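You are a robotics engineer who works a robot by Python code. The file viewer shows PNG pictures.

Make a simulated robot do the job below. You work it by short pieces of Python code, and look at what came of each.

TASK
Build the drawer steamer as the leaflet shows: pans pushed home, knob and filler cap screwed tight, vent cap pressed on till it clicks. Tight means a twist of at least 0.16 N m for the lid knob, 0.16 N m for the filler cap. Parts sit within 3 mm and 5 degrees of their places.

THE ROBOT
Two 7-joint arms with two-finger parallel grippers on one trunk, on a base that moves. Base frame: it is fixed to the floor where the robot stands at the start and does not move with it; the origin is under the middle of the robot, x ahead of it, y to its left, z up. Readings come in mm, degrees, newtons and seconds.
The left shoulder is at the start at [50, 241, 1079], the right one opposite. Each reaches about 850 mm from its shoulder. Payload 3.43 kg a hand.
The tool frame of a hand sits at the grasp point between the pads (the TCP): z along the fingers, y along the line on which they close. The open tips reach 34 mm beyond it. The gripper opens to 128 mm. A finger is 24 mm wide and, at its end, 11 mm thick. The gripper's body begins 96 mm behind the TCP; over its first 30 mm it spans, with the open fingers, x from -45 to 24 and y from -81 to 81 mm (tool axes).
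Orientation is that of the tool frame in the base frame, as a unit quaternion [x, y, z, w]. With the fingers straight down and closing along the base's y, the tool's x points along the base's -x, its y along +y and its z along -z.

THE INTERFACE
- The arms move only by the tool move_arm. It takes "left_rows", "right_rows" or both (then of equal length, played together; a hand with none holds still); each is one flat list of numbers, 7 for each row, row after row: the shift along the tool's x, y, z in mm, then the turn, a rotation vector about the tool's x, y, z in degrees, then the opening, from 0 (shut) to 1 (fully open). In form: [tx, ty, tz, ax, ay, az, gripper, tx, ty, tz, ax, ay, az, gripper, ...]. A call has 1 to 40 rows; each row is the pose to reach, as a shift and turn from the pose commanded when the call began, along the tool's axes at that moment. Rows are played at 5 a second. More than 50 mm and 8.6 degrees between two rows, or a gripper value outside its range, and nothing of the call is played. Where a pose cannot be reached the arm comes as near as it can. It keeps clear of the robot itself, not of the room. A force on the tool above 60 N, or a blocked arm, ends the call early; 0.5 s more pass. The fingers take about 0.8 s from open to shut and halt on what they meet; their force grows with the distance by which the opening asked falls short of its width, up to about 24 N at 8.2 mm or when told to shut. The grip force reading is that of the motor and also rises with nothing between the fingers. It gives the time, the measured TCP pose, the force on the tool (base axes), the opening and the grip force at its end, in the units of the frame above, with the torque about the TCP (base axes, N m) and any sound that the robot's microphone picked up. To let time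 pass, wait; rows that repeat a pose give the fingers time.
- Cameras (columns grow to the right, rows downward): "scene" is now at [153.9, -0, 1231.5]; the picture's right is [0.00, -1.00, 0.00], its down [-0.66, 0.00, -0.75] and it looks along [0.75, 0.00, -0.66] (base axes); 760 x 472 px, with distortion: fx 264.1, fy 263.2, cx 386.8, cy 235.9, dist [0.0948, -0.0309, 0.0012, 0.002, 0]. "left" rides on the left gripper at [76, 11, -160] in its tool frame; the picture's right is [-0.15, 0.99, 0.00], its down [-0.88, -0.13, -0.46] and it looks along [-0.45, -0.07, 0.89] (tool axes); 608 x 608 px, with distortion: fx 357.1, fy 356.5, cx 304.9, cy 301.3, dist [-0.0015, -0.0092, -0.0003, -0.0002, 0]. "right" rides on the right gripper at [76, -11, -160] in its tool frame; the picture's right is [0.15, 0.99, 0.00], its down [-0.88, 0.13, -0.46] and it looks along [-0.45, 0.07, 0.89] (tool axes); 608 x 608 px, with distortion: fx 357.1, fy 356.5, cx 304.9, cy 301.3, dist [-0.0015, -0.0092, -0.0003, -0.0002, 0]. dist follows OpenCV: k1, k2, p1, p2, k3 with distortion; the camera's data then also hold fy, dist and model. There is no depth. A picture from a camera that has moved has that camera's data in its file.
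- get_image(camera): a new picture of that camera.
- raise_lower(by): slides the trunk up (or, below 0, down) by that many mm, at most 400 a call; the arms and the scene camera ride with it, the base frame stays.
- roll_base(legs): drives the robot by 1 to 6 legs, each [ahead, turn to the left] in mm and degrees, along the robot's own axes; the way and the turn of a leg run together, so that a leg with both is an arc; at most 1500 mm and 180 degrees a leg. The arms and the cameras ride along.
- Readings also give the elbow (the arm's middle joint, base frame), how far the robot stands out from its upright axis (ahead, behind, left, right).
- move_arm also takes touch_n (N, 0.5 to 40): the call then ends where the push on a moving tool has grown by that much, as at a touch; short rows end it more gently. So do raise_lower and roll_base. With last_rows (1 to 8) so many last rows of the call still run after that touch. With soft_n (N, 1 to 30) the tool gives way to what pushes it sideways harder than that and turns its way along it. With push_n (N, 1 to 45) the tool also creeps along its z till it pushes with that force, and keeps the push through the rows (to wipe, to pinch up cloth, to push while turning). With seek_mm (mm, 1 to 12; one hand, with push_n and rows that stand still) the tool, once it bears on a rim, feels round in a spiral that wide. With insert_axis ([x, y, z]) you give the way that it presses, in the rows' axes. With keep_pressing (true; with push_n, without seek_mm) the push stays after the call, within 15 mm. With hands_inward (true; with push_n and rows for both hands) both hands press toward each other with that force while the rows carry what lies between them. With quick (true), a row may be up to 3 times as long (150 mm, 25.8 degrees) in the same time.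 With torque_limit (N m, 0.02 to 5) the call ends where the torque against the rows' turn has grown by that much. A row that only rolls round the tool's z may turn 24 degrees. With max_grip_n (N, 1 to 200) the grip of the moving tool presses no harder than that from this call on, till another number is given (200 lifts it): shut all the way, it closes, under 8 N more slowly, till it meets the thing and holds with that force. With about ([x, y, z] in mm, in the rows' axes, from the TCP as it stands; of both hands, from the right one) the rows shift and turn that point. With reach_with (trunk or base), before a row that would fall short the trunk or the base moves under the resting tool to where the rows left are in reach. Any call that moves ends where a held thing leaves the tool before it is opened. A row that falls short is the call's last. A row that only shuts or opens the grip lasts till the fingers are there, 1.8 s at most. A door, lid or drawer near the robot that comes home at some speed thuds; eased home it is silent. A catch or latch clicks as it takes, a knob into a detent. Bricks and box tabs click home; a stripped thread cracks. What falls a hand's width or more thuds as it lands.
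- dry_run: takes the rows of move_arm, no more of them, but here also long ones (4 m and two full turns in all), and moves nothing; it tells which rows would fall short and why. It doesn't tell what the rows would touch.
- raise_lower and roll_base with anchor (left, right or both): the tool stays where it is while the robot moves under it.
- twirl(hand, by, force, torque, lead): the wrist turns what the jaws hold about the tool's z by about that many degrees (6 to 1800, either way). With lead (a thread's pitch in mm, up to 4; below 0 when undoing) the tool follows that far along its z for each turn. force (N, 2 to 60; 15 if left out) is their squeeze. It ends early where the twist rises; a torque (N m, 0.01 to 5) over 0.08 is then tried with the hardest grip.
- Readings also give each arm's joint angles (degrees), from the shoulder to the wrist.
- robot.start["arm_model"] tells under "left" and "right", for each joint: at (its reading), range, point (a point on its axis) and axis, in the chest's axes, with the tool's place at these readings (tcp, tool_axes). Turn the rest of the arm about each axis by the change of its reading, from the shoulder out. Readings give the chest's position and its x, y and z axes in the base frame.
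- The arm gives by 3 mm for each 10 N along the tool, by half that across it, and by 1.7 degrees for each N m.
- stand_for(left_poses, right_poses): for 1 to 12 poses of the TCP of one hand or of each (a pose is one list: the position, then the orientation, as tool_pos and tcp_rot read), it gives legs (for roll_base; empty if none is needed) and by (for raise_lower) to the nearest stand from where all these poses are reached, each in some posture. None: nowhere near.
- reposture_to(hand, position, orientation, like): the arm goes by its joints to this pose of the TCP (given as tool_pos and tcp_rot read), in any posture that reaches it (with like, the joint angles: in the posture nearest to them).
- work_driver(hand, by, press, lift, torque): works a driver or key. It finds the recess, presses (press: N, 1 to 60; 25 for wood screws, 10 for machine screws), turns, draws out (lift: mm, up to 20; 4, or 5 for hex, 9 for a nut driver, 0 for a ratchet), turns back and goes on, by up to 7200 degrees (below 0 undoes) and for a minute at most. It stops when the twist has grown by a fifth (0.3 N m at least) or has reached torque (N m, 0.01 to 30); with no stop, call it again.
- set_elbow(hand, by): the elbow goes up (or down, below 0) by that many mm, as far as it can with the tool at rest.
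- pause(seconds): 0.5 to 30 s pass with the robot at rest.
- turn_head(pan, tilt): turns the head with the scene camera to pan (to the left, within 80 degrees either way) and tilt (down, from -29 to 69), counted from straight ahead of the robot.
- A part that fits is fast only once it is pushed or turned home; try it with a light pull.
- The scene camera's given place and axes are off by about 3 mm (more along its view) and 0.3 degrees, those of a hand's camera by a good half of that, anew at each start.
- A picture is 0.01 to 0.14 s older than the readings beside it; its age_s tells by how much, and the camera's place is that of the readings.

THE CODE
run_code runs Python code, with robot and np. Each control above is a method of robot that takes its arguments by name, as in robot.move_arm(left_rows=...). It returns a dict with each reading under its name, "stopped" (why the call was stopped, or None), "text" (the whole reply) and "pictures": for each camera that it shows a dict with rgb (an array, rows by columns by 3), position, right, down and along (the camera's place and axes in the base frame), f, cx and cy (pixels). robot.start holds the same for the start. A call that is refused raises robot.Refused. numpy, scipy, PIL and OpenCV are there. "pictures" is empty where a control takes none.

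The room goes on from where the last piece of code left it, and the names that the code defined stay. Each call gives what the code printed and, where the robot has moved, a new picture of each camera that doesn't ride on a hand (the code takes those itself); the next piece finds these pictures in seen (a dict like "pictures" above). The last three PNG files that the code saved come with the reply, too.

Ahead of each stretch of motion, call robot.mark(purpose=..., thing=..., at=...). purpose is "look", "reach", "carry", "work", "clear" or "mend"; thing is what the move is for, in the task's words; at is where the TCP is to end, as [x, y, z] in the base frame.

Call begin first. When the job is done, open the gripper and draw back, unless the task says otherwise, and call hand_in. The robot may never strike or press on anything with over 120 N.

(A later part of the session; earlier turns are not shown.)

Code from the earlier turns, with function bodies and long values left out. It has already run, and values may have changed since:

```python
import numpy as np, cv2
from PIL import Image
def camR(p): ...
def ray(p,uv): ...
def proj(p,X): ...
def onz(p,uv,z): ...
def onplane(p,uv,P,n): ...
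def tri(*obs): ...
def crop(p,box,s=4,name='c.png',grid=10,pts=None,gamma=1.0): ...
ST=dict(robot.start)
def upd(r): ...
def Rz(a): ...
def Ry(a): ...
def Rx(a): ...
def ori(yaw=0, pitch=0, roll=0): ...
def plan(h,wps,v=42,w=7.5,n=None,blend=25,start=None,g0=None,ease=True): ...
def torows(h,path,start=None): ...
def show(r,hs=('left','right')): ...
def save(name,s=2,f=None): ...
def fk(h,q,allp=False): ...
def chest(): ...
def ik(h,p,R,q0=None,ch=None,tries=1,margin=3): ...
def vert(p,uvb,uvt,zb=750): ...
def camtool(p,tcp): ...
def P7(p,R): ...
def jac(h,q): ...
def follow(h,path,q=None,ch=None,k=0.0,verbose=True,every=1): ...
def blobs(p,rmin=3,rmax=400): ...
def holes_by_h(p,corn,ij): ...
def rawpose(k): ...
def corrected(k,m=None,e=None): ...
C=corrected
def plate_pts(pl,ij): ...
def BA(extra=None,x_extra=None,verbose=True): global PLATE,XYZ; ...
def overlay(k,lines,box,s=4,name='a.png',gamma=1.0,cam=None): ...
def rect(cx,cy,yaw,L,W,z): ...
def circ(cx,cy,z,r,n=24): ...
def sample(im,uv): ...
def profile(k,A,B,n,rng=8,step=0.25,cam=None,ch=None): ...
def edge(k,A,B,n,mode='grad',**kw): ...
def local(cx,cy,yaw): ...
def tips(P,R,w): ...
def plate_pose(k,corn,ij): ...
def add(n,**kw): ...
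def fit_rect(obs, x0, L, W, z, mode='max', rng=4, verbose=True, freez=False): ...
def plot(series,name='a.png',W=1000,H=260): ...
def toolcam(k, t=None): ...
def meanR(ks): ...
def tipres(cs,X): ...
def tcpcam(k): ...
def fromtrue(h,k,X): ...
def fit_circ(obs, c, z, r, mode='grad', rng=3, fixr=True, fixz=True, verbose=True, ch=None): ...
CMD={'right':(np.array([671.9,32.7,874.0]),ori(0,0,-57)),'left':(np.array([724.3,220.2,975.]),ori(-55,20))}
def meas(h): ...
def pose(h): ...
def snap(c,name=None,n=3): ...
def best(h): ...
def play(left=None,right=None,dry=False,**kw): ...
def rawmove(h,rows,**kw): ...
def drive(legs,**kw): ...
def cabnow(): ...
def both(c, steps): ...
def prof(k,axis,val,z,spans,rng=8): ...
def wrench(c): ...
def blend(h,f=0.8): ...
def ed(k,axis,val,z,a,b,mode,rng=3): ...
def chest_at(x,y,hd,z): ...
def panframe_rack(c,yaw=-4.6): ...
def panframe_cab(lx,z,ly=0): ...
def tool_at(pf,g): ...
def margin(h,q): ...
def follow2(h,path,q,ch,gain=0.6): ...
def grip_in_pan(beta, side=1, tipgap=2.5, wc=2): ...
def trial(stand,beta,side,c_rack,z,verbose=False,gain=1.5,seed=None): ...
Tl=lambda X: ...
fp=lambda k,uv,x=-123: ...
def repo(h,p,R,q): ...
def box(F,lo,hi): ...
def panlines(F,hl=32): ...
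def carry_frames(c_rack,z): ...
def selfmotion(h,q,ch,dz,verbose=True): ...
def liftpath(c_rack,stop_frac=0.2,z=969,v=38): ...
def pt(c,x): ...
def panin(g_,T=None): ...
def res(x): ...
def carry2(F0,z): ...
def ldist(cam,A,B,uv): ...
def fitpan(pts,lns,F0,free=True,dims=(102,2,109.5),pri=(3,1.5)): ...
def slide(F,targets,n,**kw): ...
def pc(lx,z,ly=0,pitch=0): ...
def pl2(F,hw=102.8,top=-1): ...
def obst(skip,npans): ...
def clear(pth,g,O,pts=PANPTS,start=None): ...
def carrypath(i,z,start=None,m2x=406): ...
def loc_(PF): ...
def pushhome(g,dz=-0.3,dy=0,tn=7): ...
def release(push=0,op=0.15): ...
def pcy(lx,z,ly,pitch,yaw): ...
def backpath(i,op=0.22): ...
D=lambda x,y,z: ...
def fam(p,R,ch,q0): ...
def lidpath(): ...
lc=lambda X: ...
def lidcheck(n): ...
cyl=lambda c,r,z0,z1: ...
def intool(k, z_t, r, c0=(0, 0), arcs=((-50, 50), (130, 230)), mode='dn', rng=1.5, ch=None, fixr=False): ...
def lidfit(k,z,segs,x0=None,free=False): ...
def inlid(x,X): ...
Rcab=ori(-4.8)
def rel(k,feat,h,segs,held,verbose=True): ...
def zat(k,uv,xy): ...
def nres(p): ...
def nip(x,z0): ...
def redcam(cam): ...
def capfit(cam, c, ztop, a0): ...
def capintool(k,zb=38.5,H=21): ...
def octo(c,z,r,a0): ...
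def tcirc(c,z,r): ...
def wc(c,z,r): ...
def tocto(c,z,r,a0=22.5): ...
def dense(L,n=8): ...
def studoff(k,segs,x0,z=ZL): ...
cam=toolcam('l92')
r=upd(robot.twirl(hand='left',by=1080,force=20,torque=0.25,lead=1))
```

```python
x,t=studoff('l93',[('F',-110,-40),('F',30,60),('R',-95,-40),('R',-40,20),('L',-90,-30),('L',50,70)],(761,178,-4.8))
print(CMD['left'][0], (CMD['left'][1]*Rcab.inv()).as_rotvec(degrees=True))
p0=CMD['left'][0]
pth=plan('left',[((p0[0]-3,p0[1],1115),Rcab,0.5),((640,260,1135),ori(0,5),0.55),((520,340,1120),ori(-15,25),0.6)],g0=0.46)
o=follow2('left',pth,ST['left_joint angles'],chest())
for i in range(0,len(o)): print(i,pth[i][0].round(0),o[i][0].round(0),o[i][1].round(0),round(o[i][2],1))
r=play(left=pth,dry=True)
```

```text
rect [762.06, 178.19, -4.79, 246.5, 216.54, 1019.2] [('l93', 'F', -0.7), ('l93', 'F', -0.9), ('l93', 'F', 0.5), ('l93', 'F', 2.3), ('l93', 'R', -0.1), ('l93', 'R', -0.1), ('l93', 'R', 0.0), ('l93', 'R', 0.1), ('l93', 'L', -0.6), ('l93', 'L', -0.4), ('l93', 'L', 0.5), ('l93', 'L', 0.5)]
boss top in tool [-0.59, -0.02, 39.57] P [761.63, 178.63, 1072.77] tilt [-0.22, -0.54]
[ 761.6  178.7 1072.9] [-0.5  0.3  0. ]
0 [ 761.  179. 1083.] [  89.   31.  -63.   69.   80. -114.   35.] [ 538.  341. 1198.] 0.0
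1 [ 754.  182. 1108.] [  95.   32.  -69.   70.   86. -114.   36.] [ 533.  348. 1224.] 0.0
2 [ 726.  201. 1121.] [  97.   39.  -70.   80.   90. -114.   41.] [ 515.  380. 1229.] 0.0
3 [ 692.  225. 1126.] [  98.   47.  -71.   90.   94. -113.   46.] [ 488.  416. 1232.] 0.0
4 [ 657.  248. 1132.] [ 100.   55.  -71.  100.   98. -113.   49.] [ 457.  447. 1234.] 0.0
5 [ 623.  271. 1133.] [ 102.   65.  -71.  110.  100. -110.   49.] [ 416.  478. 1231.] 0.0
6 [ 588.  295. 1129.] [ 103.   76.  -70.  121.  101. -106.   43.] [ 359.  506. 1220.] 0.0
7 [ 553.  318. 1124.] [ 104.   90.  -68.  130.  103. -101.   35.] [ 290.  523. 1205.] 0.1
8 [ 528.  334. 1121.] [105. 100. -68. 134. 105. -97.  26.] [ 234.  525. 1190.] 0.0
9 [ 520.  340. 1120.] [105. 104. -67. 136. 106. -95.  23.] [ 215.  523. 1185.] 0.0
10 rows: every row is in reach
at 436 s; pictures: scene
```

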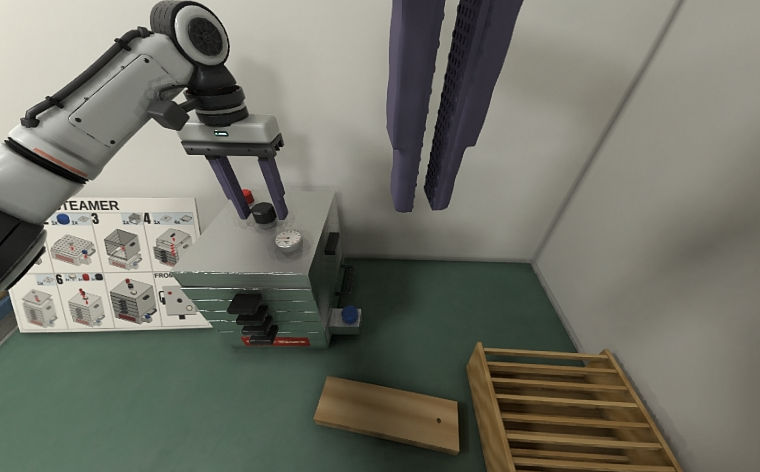

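```python
p0=CMD['left'][0]
END=(535,335,1120)
pth=plan('left',[((p0[0]-1,p0[1],1118),Rcab,0.5),((650,255,1135),ori(-10,6),0.55),(END,ori(-26,24),0.6)],g0=0.46,blend=15)
pr=[(CMD['right'][0],CMD['right'][1],0.05+0.35*(i+1)/len(pth)) for i in range(len(pth))]
print([q[0].round(0).tolist() for q in pth[:4]])
r=play(left=pth,right=pr,dry=True)
if 'every row is in reach' in r['text']:
    robot.mark(purpose='clear',thing='lid knob',at=list(END))
    r=play(left=pth,right=pr)
    snap('left','l94'); save('l94',2); snap('scene','s94'); snap('right','r94'); save('r94',2)
    crop('s94',(160,170,380,360),6,'b.png')
```

```text
[[761.0, 179.0, 1082.0], [760.0, 179.0, 1108.0], [735.0, 197.0, 1122.0], [701.0, 220.0, 1127.0]]
10 rows: every row is in reach
left cmd [ 535.  335. 1120.] best [ 534.2  333.6 1118.7] rot err [-0.04, 0.25, -0.28] elbow [233.8, 525.4, 1187.7]
right cmd [ 488.3  -59.  1279.6] best [ 489.   -61.2 1281.9] rot err [0.65, 0.55, -0.44] elbow [396.1, -349.3, 1436.3]
stopped: None t 439.0 base [192.8, -23.5, -3.3] chest [190.2, -23.4, 1189.6]
left tool_pos=[535.6, 334.7, 1118.5] tcp_rot=[0.222, 0.953, -0.048, 0.2] wrist_force=[0.3, 0.8, 0.1] torque=[0.01, -0.02, -0.01] gripper_width=76.6 finger_force=0.1 joint angles=[103.8, 100.6, -68.5, 130.3, 107.9, -94.4, 10.7]
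right tool_pos=[489.1, -62.4, 1282.4] tcp_rot=[-0.046, 0.998, 0.019, 0.042] wrist_force=[-0.1, -0.4, 0.0] torque=[-0.01, -0.02, 0.03] gripper_width=51.0 finger_force=0.0 joint angles=[145.0, 17.5, -90.3, 92.0, -40.1, 99.2, -108.7]
  > left joints allow a turn about the tool's z of: [180.0, -160.0]
  > right joints allow a turn about the tool's z of: [0.0, -70.0]
at 439 s; pictures: scene, l94.png, r94.png, b.png
```

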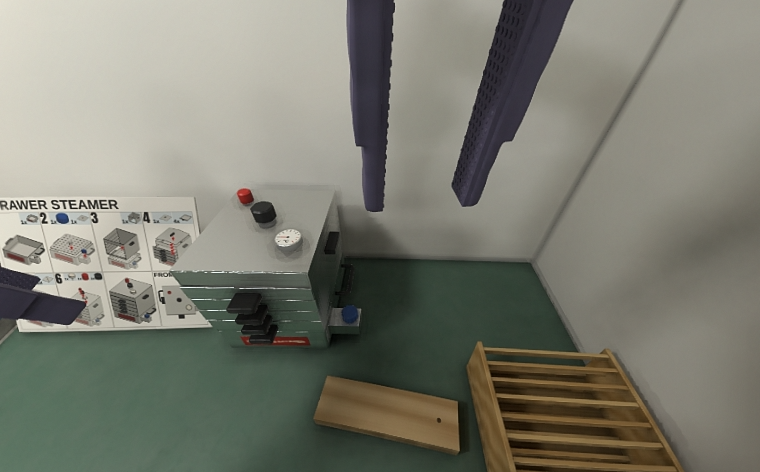

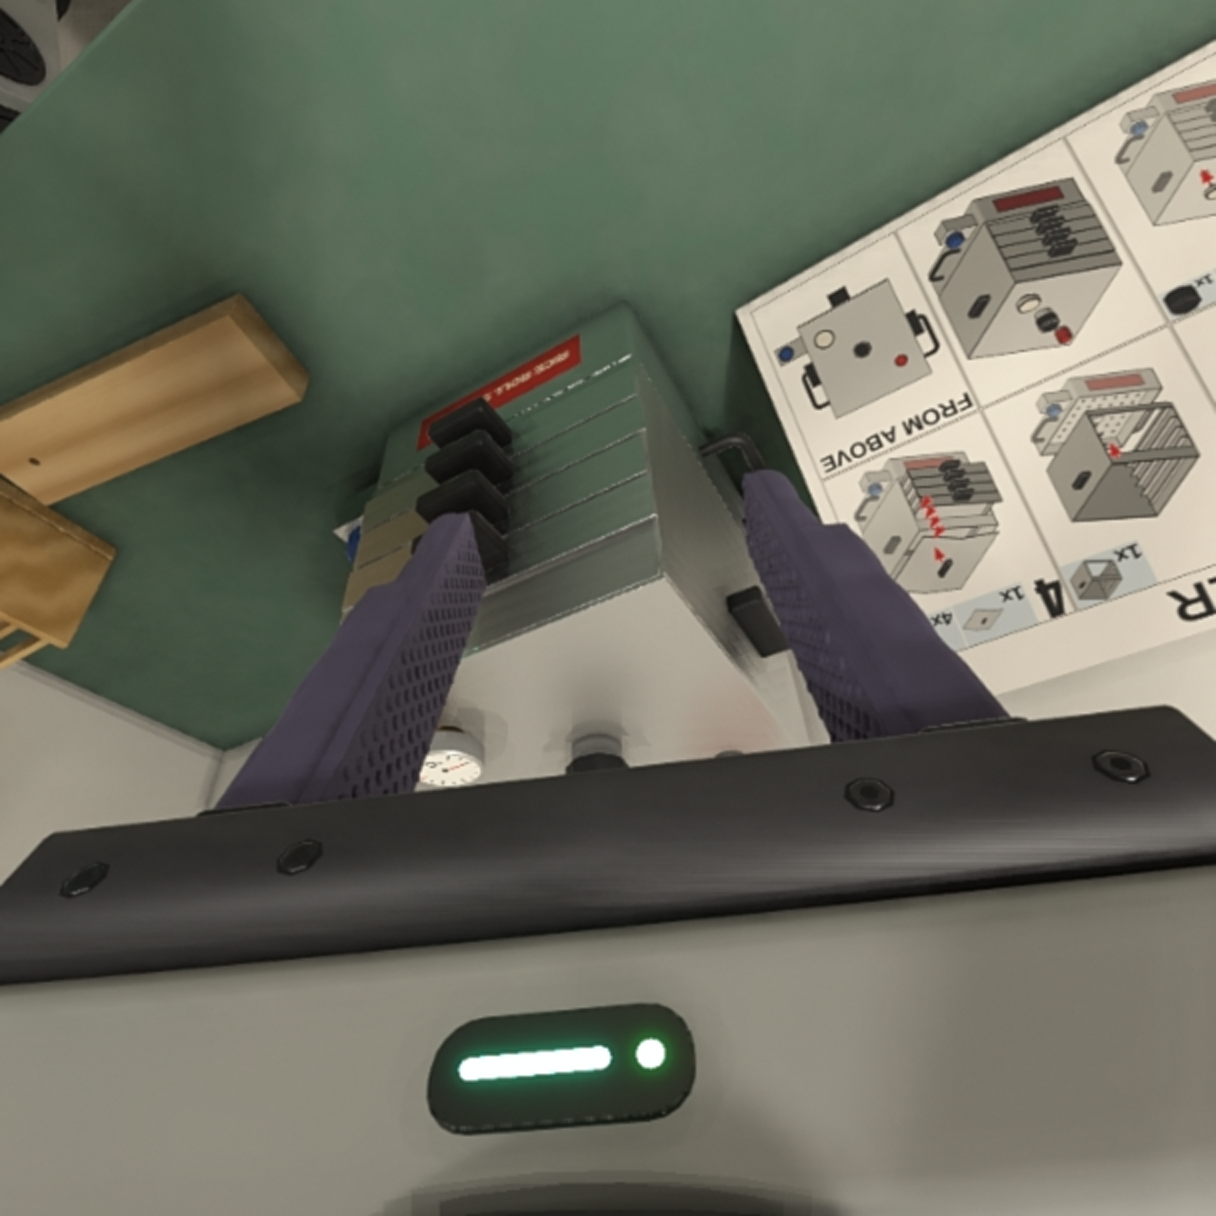

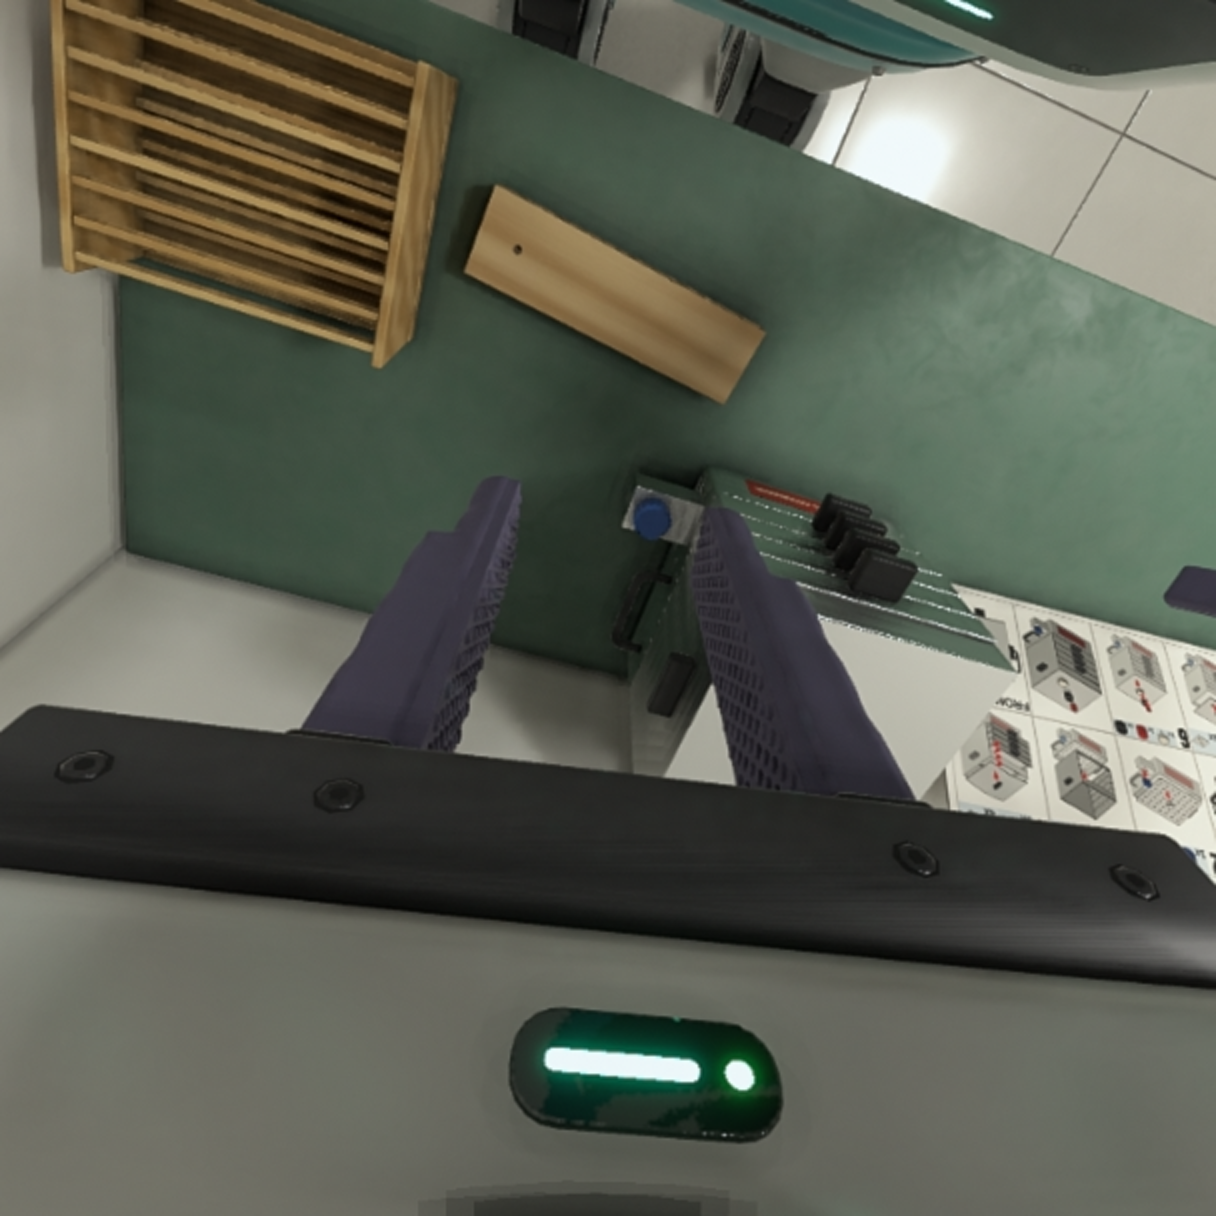

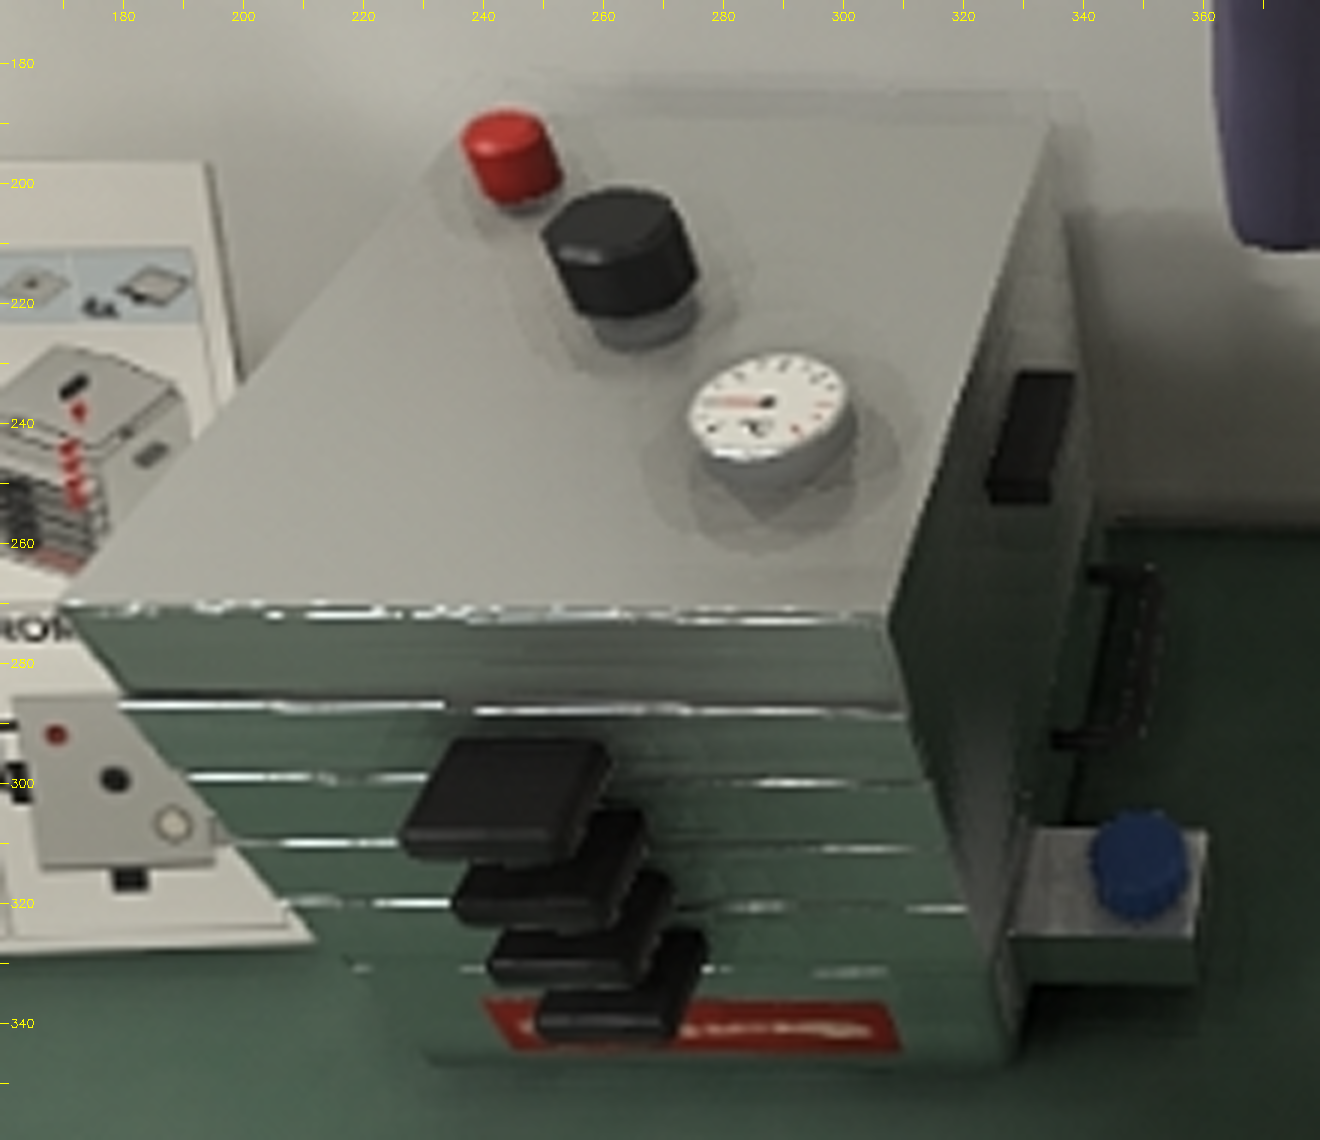

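```python
crop('l94',(190,140,390,330),6,'a.png',gamma=0.8)
p=C('s94'); Lf=local(761,178,-4.8)
def loc(X): return Rz(4.8).apply(np.array(X)-[761,178,0]).round(1)
# cap tops from the scene picture on their known axes
for name,uv,xy in [('vent',(243.8,191.3),(831.4,236.2)),('knob',(261.2,206.6),(761,178))]:
    o,v=ray(p,uv); s=((np.array(xy)-o[:2])@v[:2])/(v[:2]@v[:2]); print(name,(o+s*v).round(1))
# compare the handles with the picture taken before the lid work, after correcting for the trunk's height
for k in ['s70','s_a','s94']:
    q=C(k); print(k,q['position'].round(1))
ims=[]
for k in ['s70','s94']:
    q=C(k); ys=np.arange(125,-125,-0.25); zs=np.arange(1030,770,-0.25)
    Y,Z=np.meshgrid(ys,zs); X=np.array([761,178,0])+Rz(-4.8).apply(np.c_[np.full(Y.size,-160.),Y.ravel(),Z.ravel()])
    uv=proj(q,X).astype(np.float32); ims.append(cv2.remap(q['rgb'],uv[:,0].reshape(Y.shape),uv[:,1].reshape(Y.shape),cv2.INTER_CUBIC)[:,200:800])
Image.fromarray((255*(np.hstack(ims)/255.)**0.7).astype(np.uint8)).save('b.png')
```

```text
vent [ 831.7  235.7 1047.1]
knob [ 760.8  178.3 1057.6]
s70 [ 341.6  -30.2 1355.5]
s_a [ 340.9  -30.4 1350.3]
s94 [ 341.6  -30.3 1349. ]
at 439 s; pictures: a.png, b.png
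```

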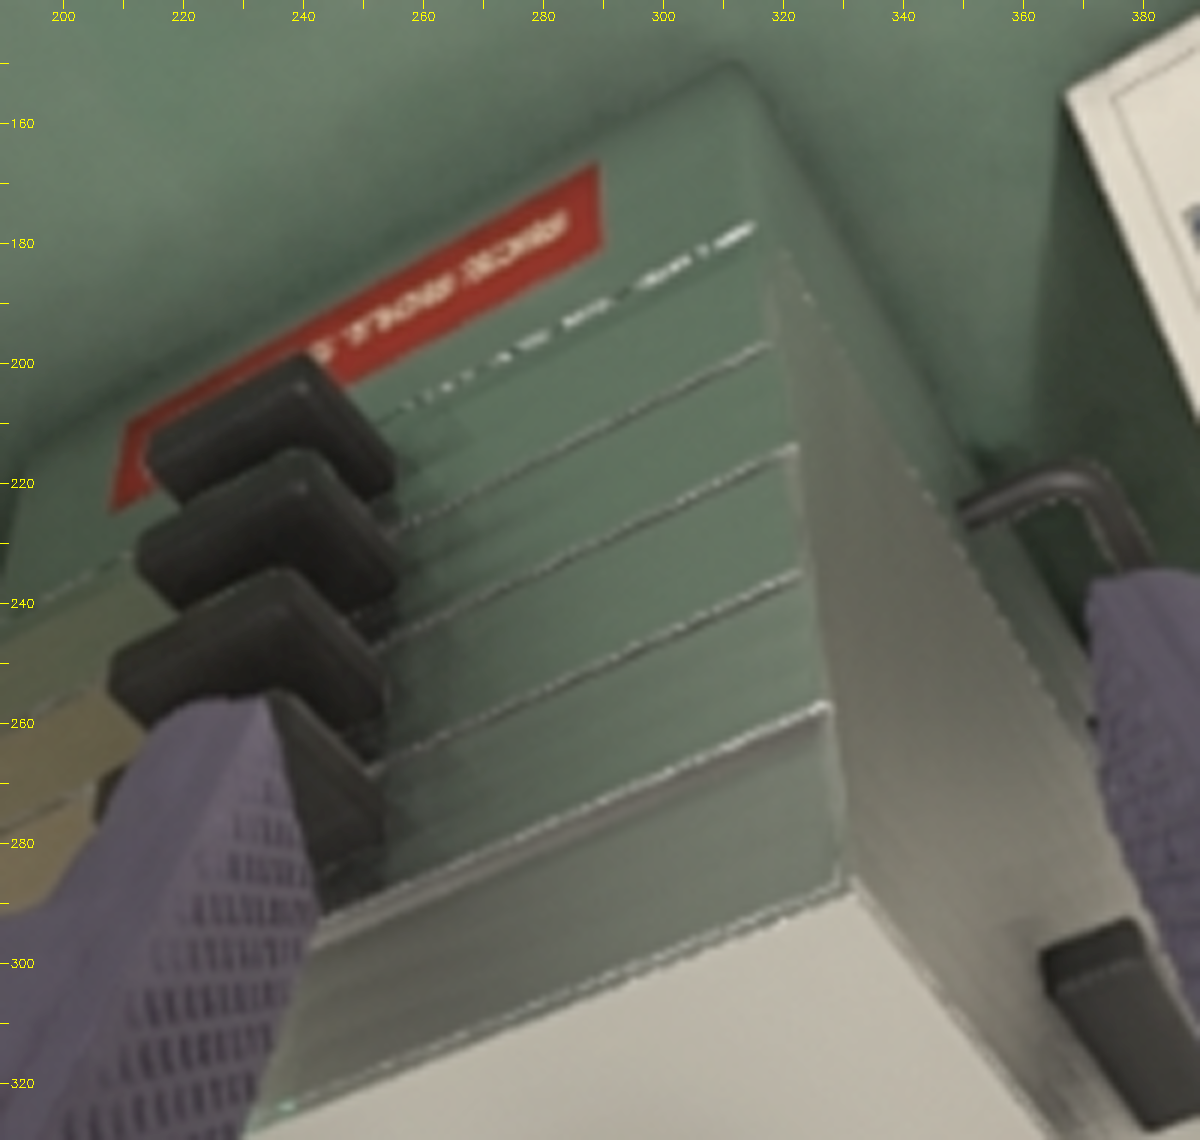

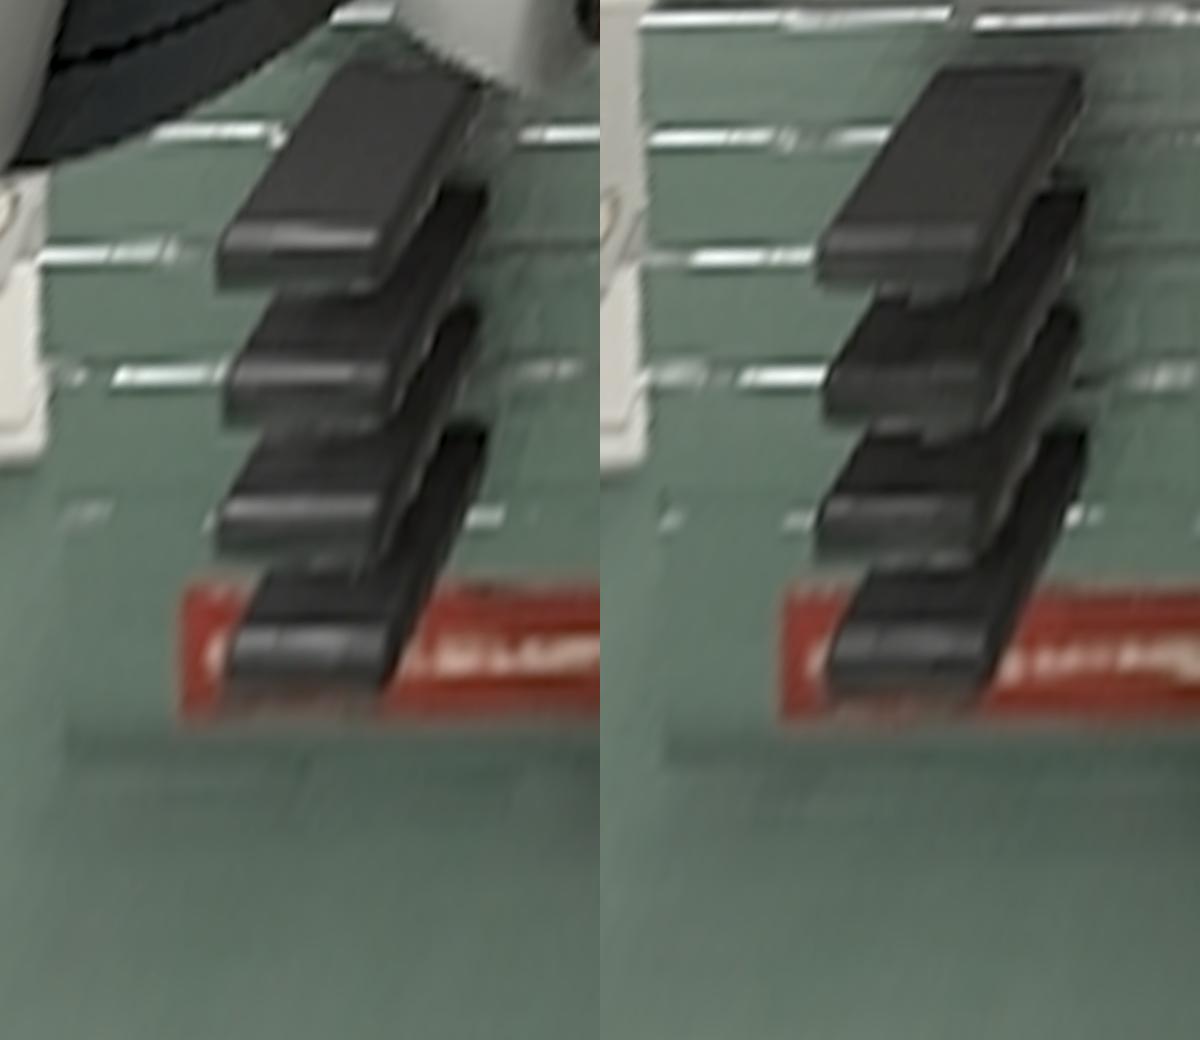

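Request:
hand_in()

```text
Handed in.
```

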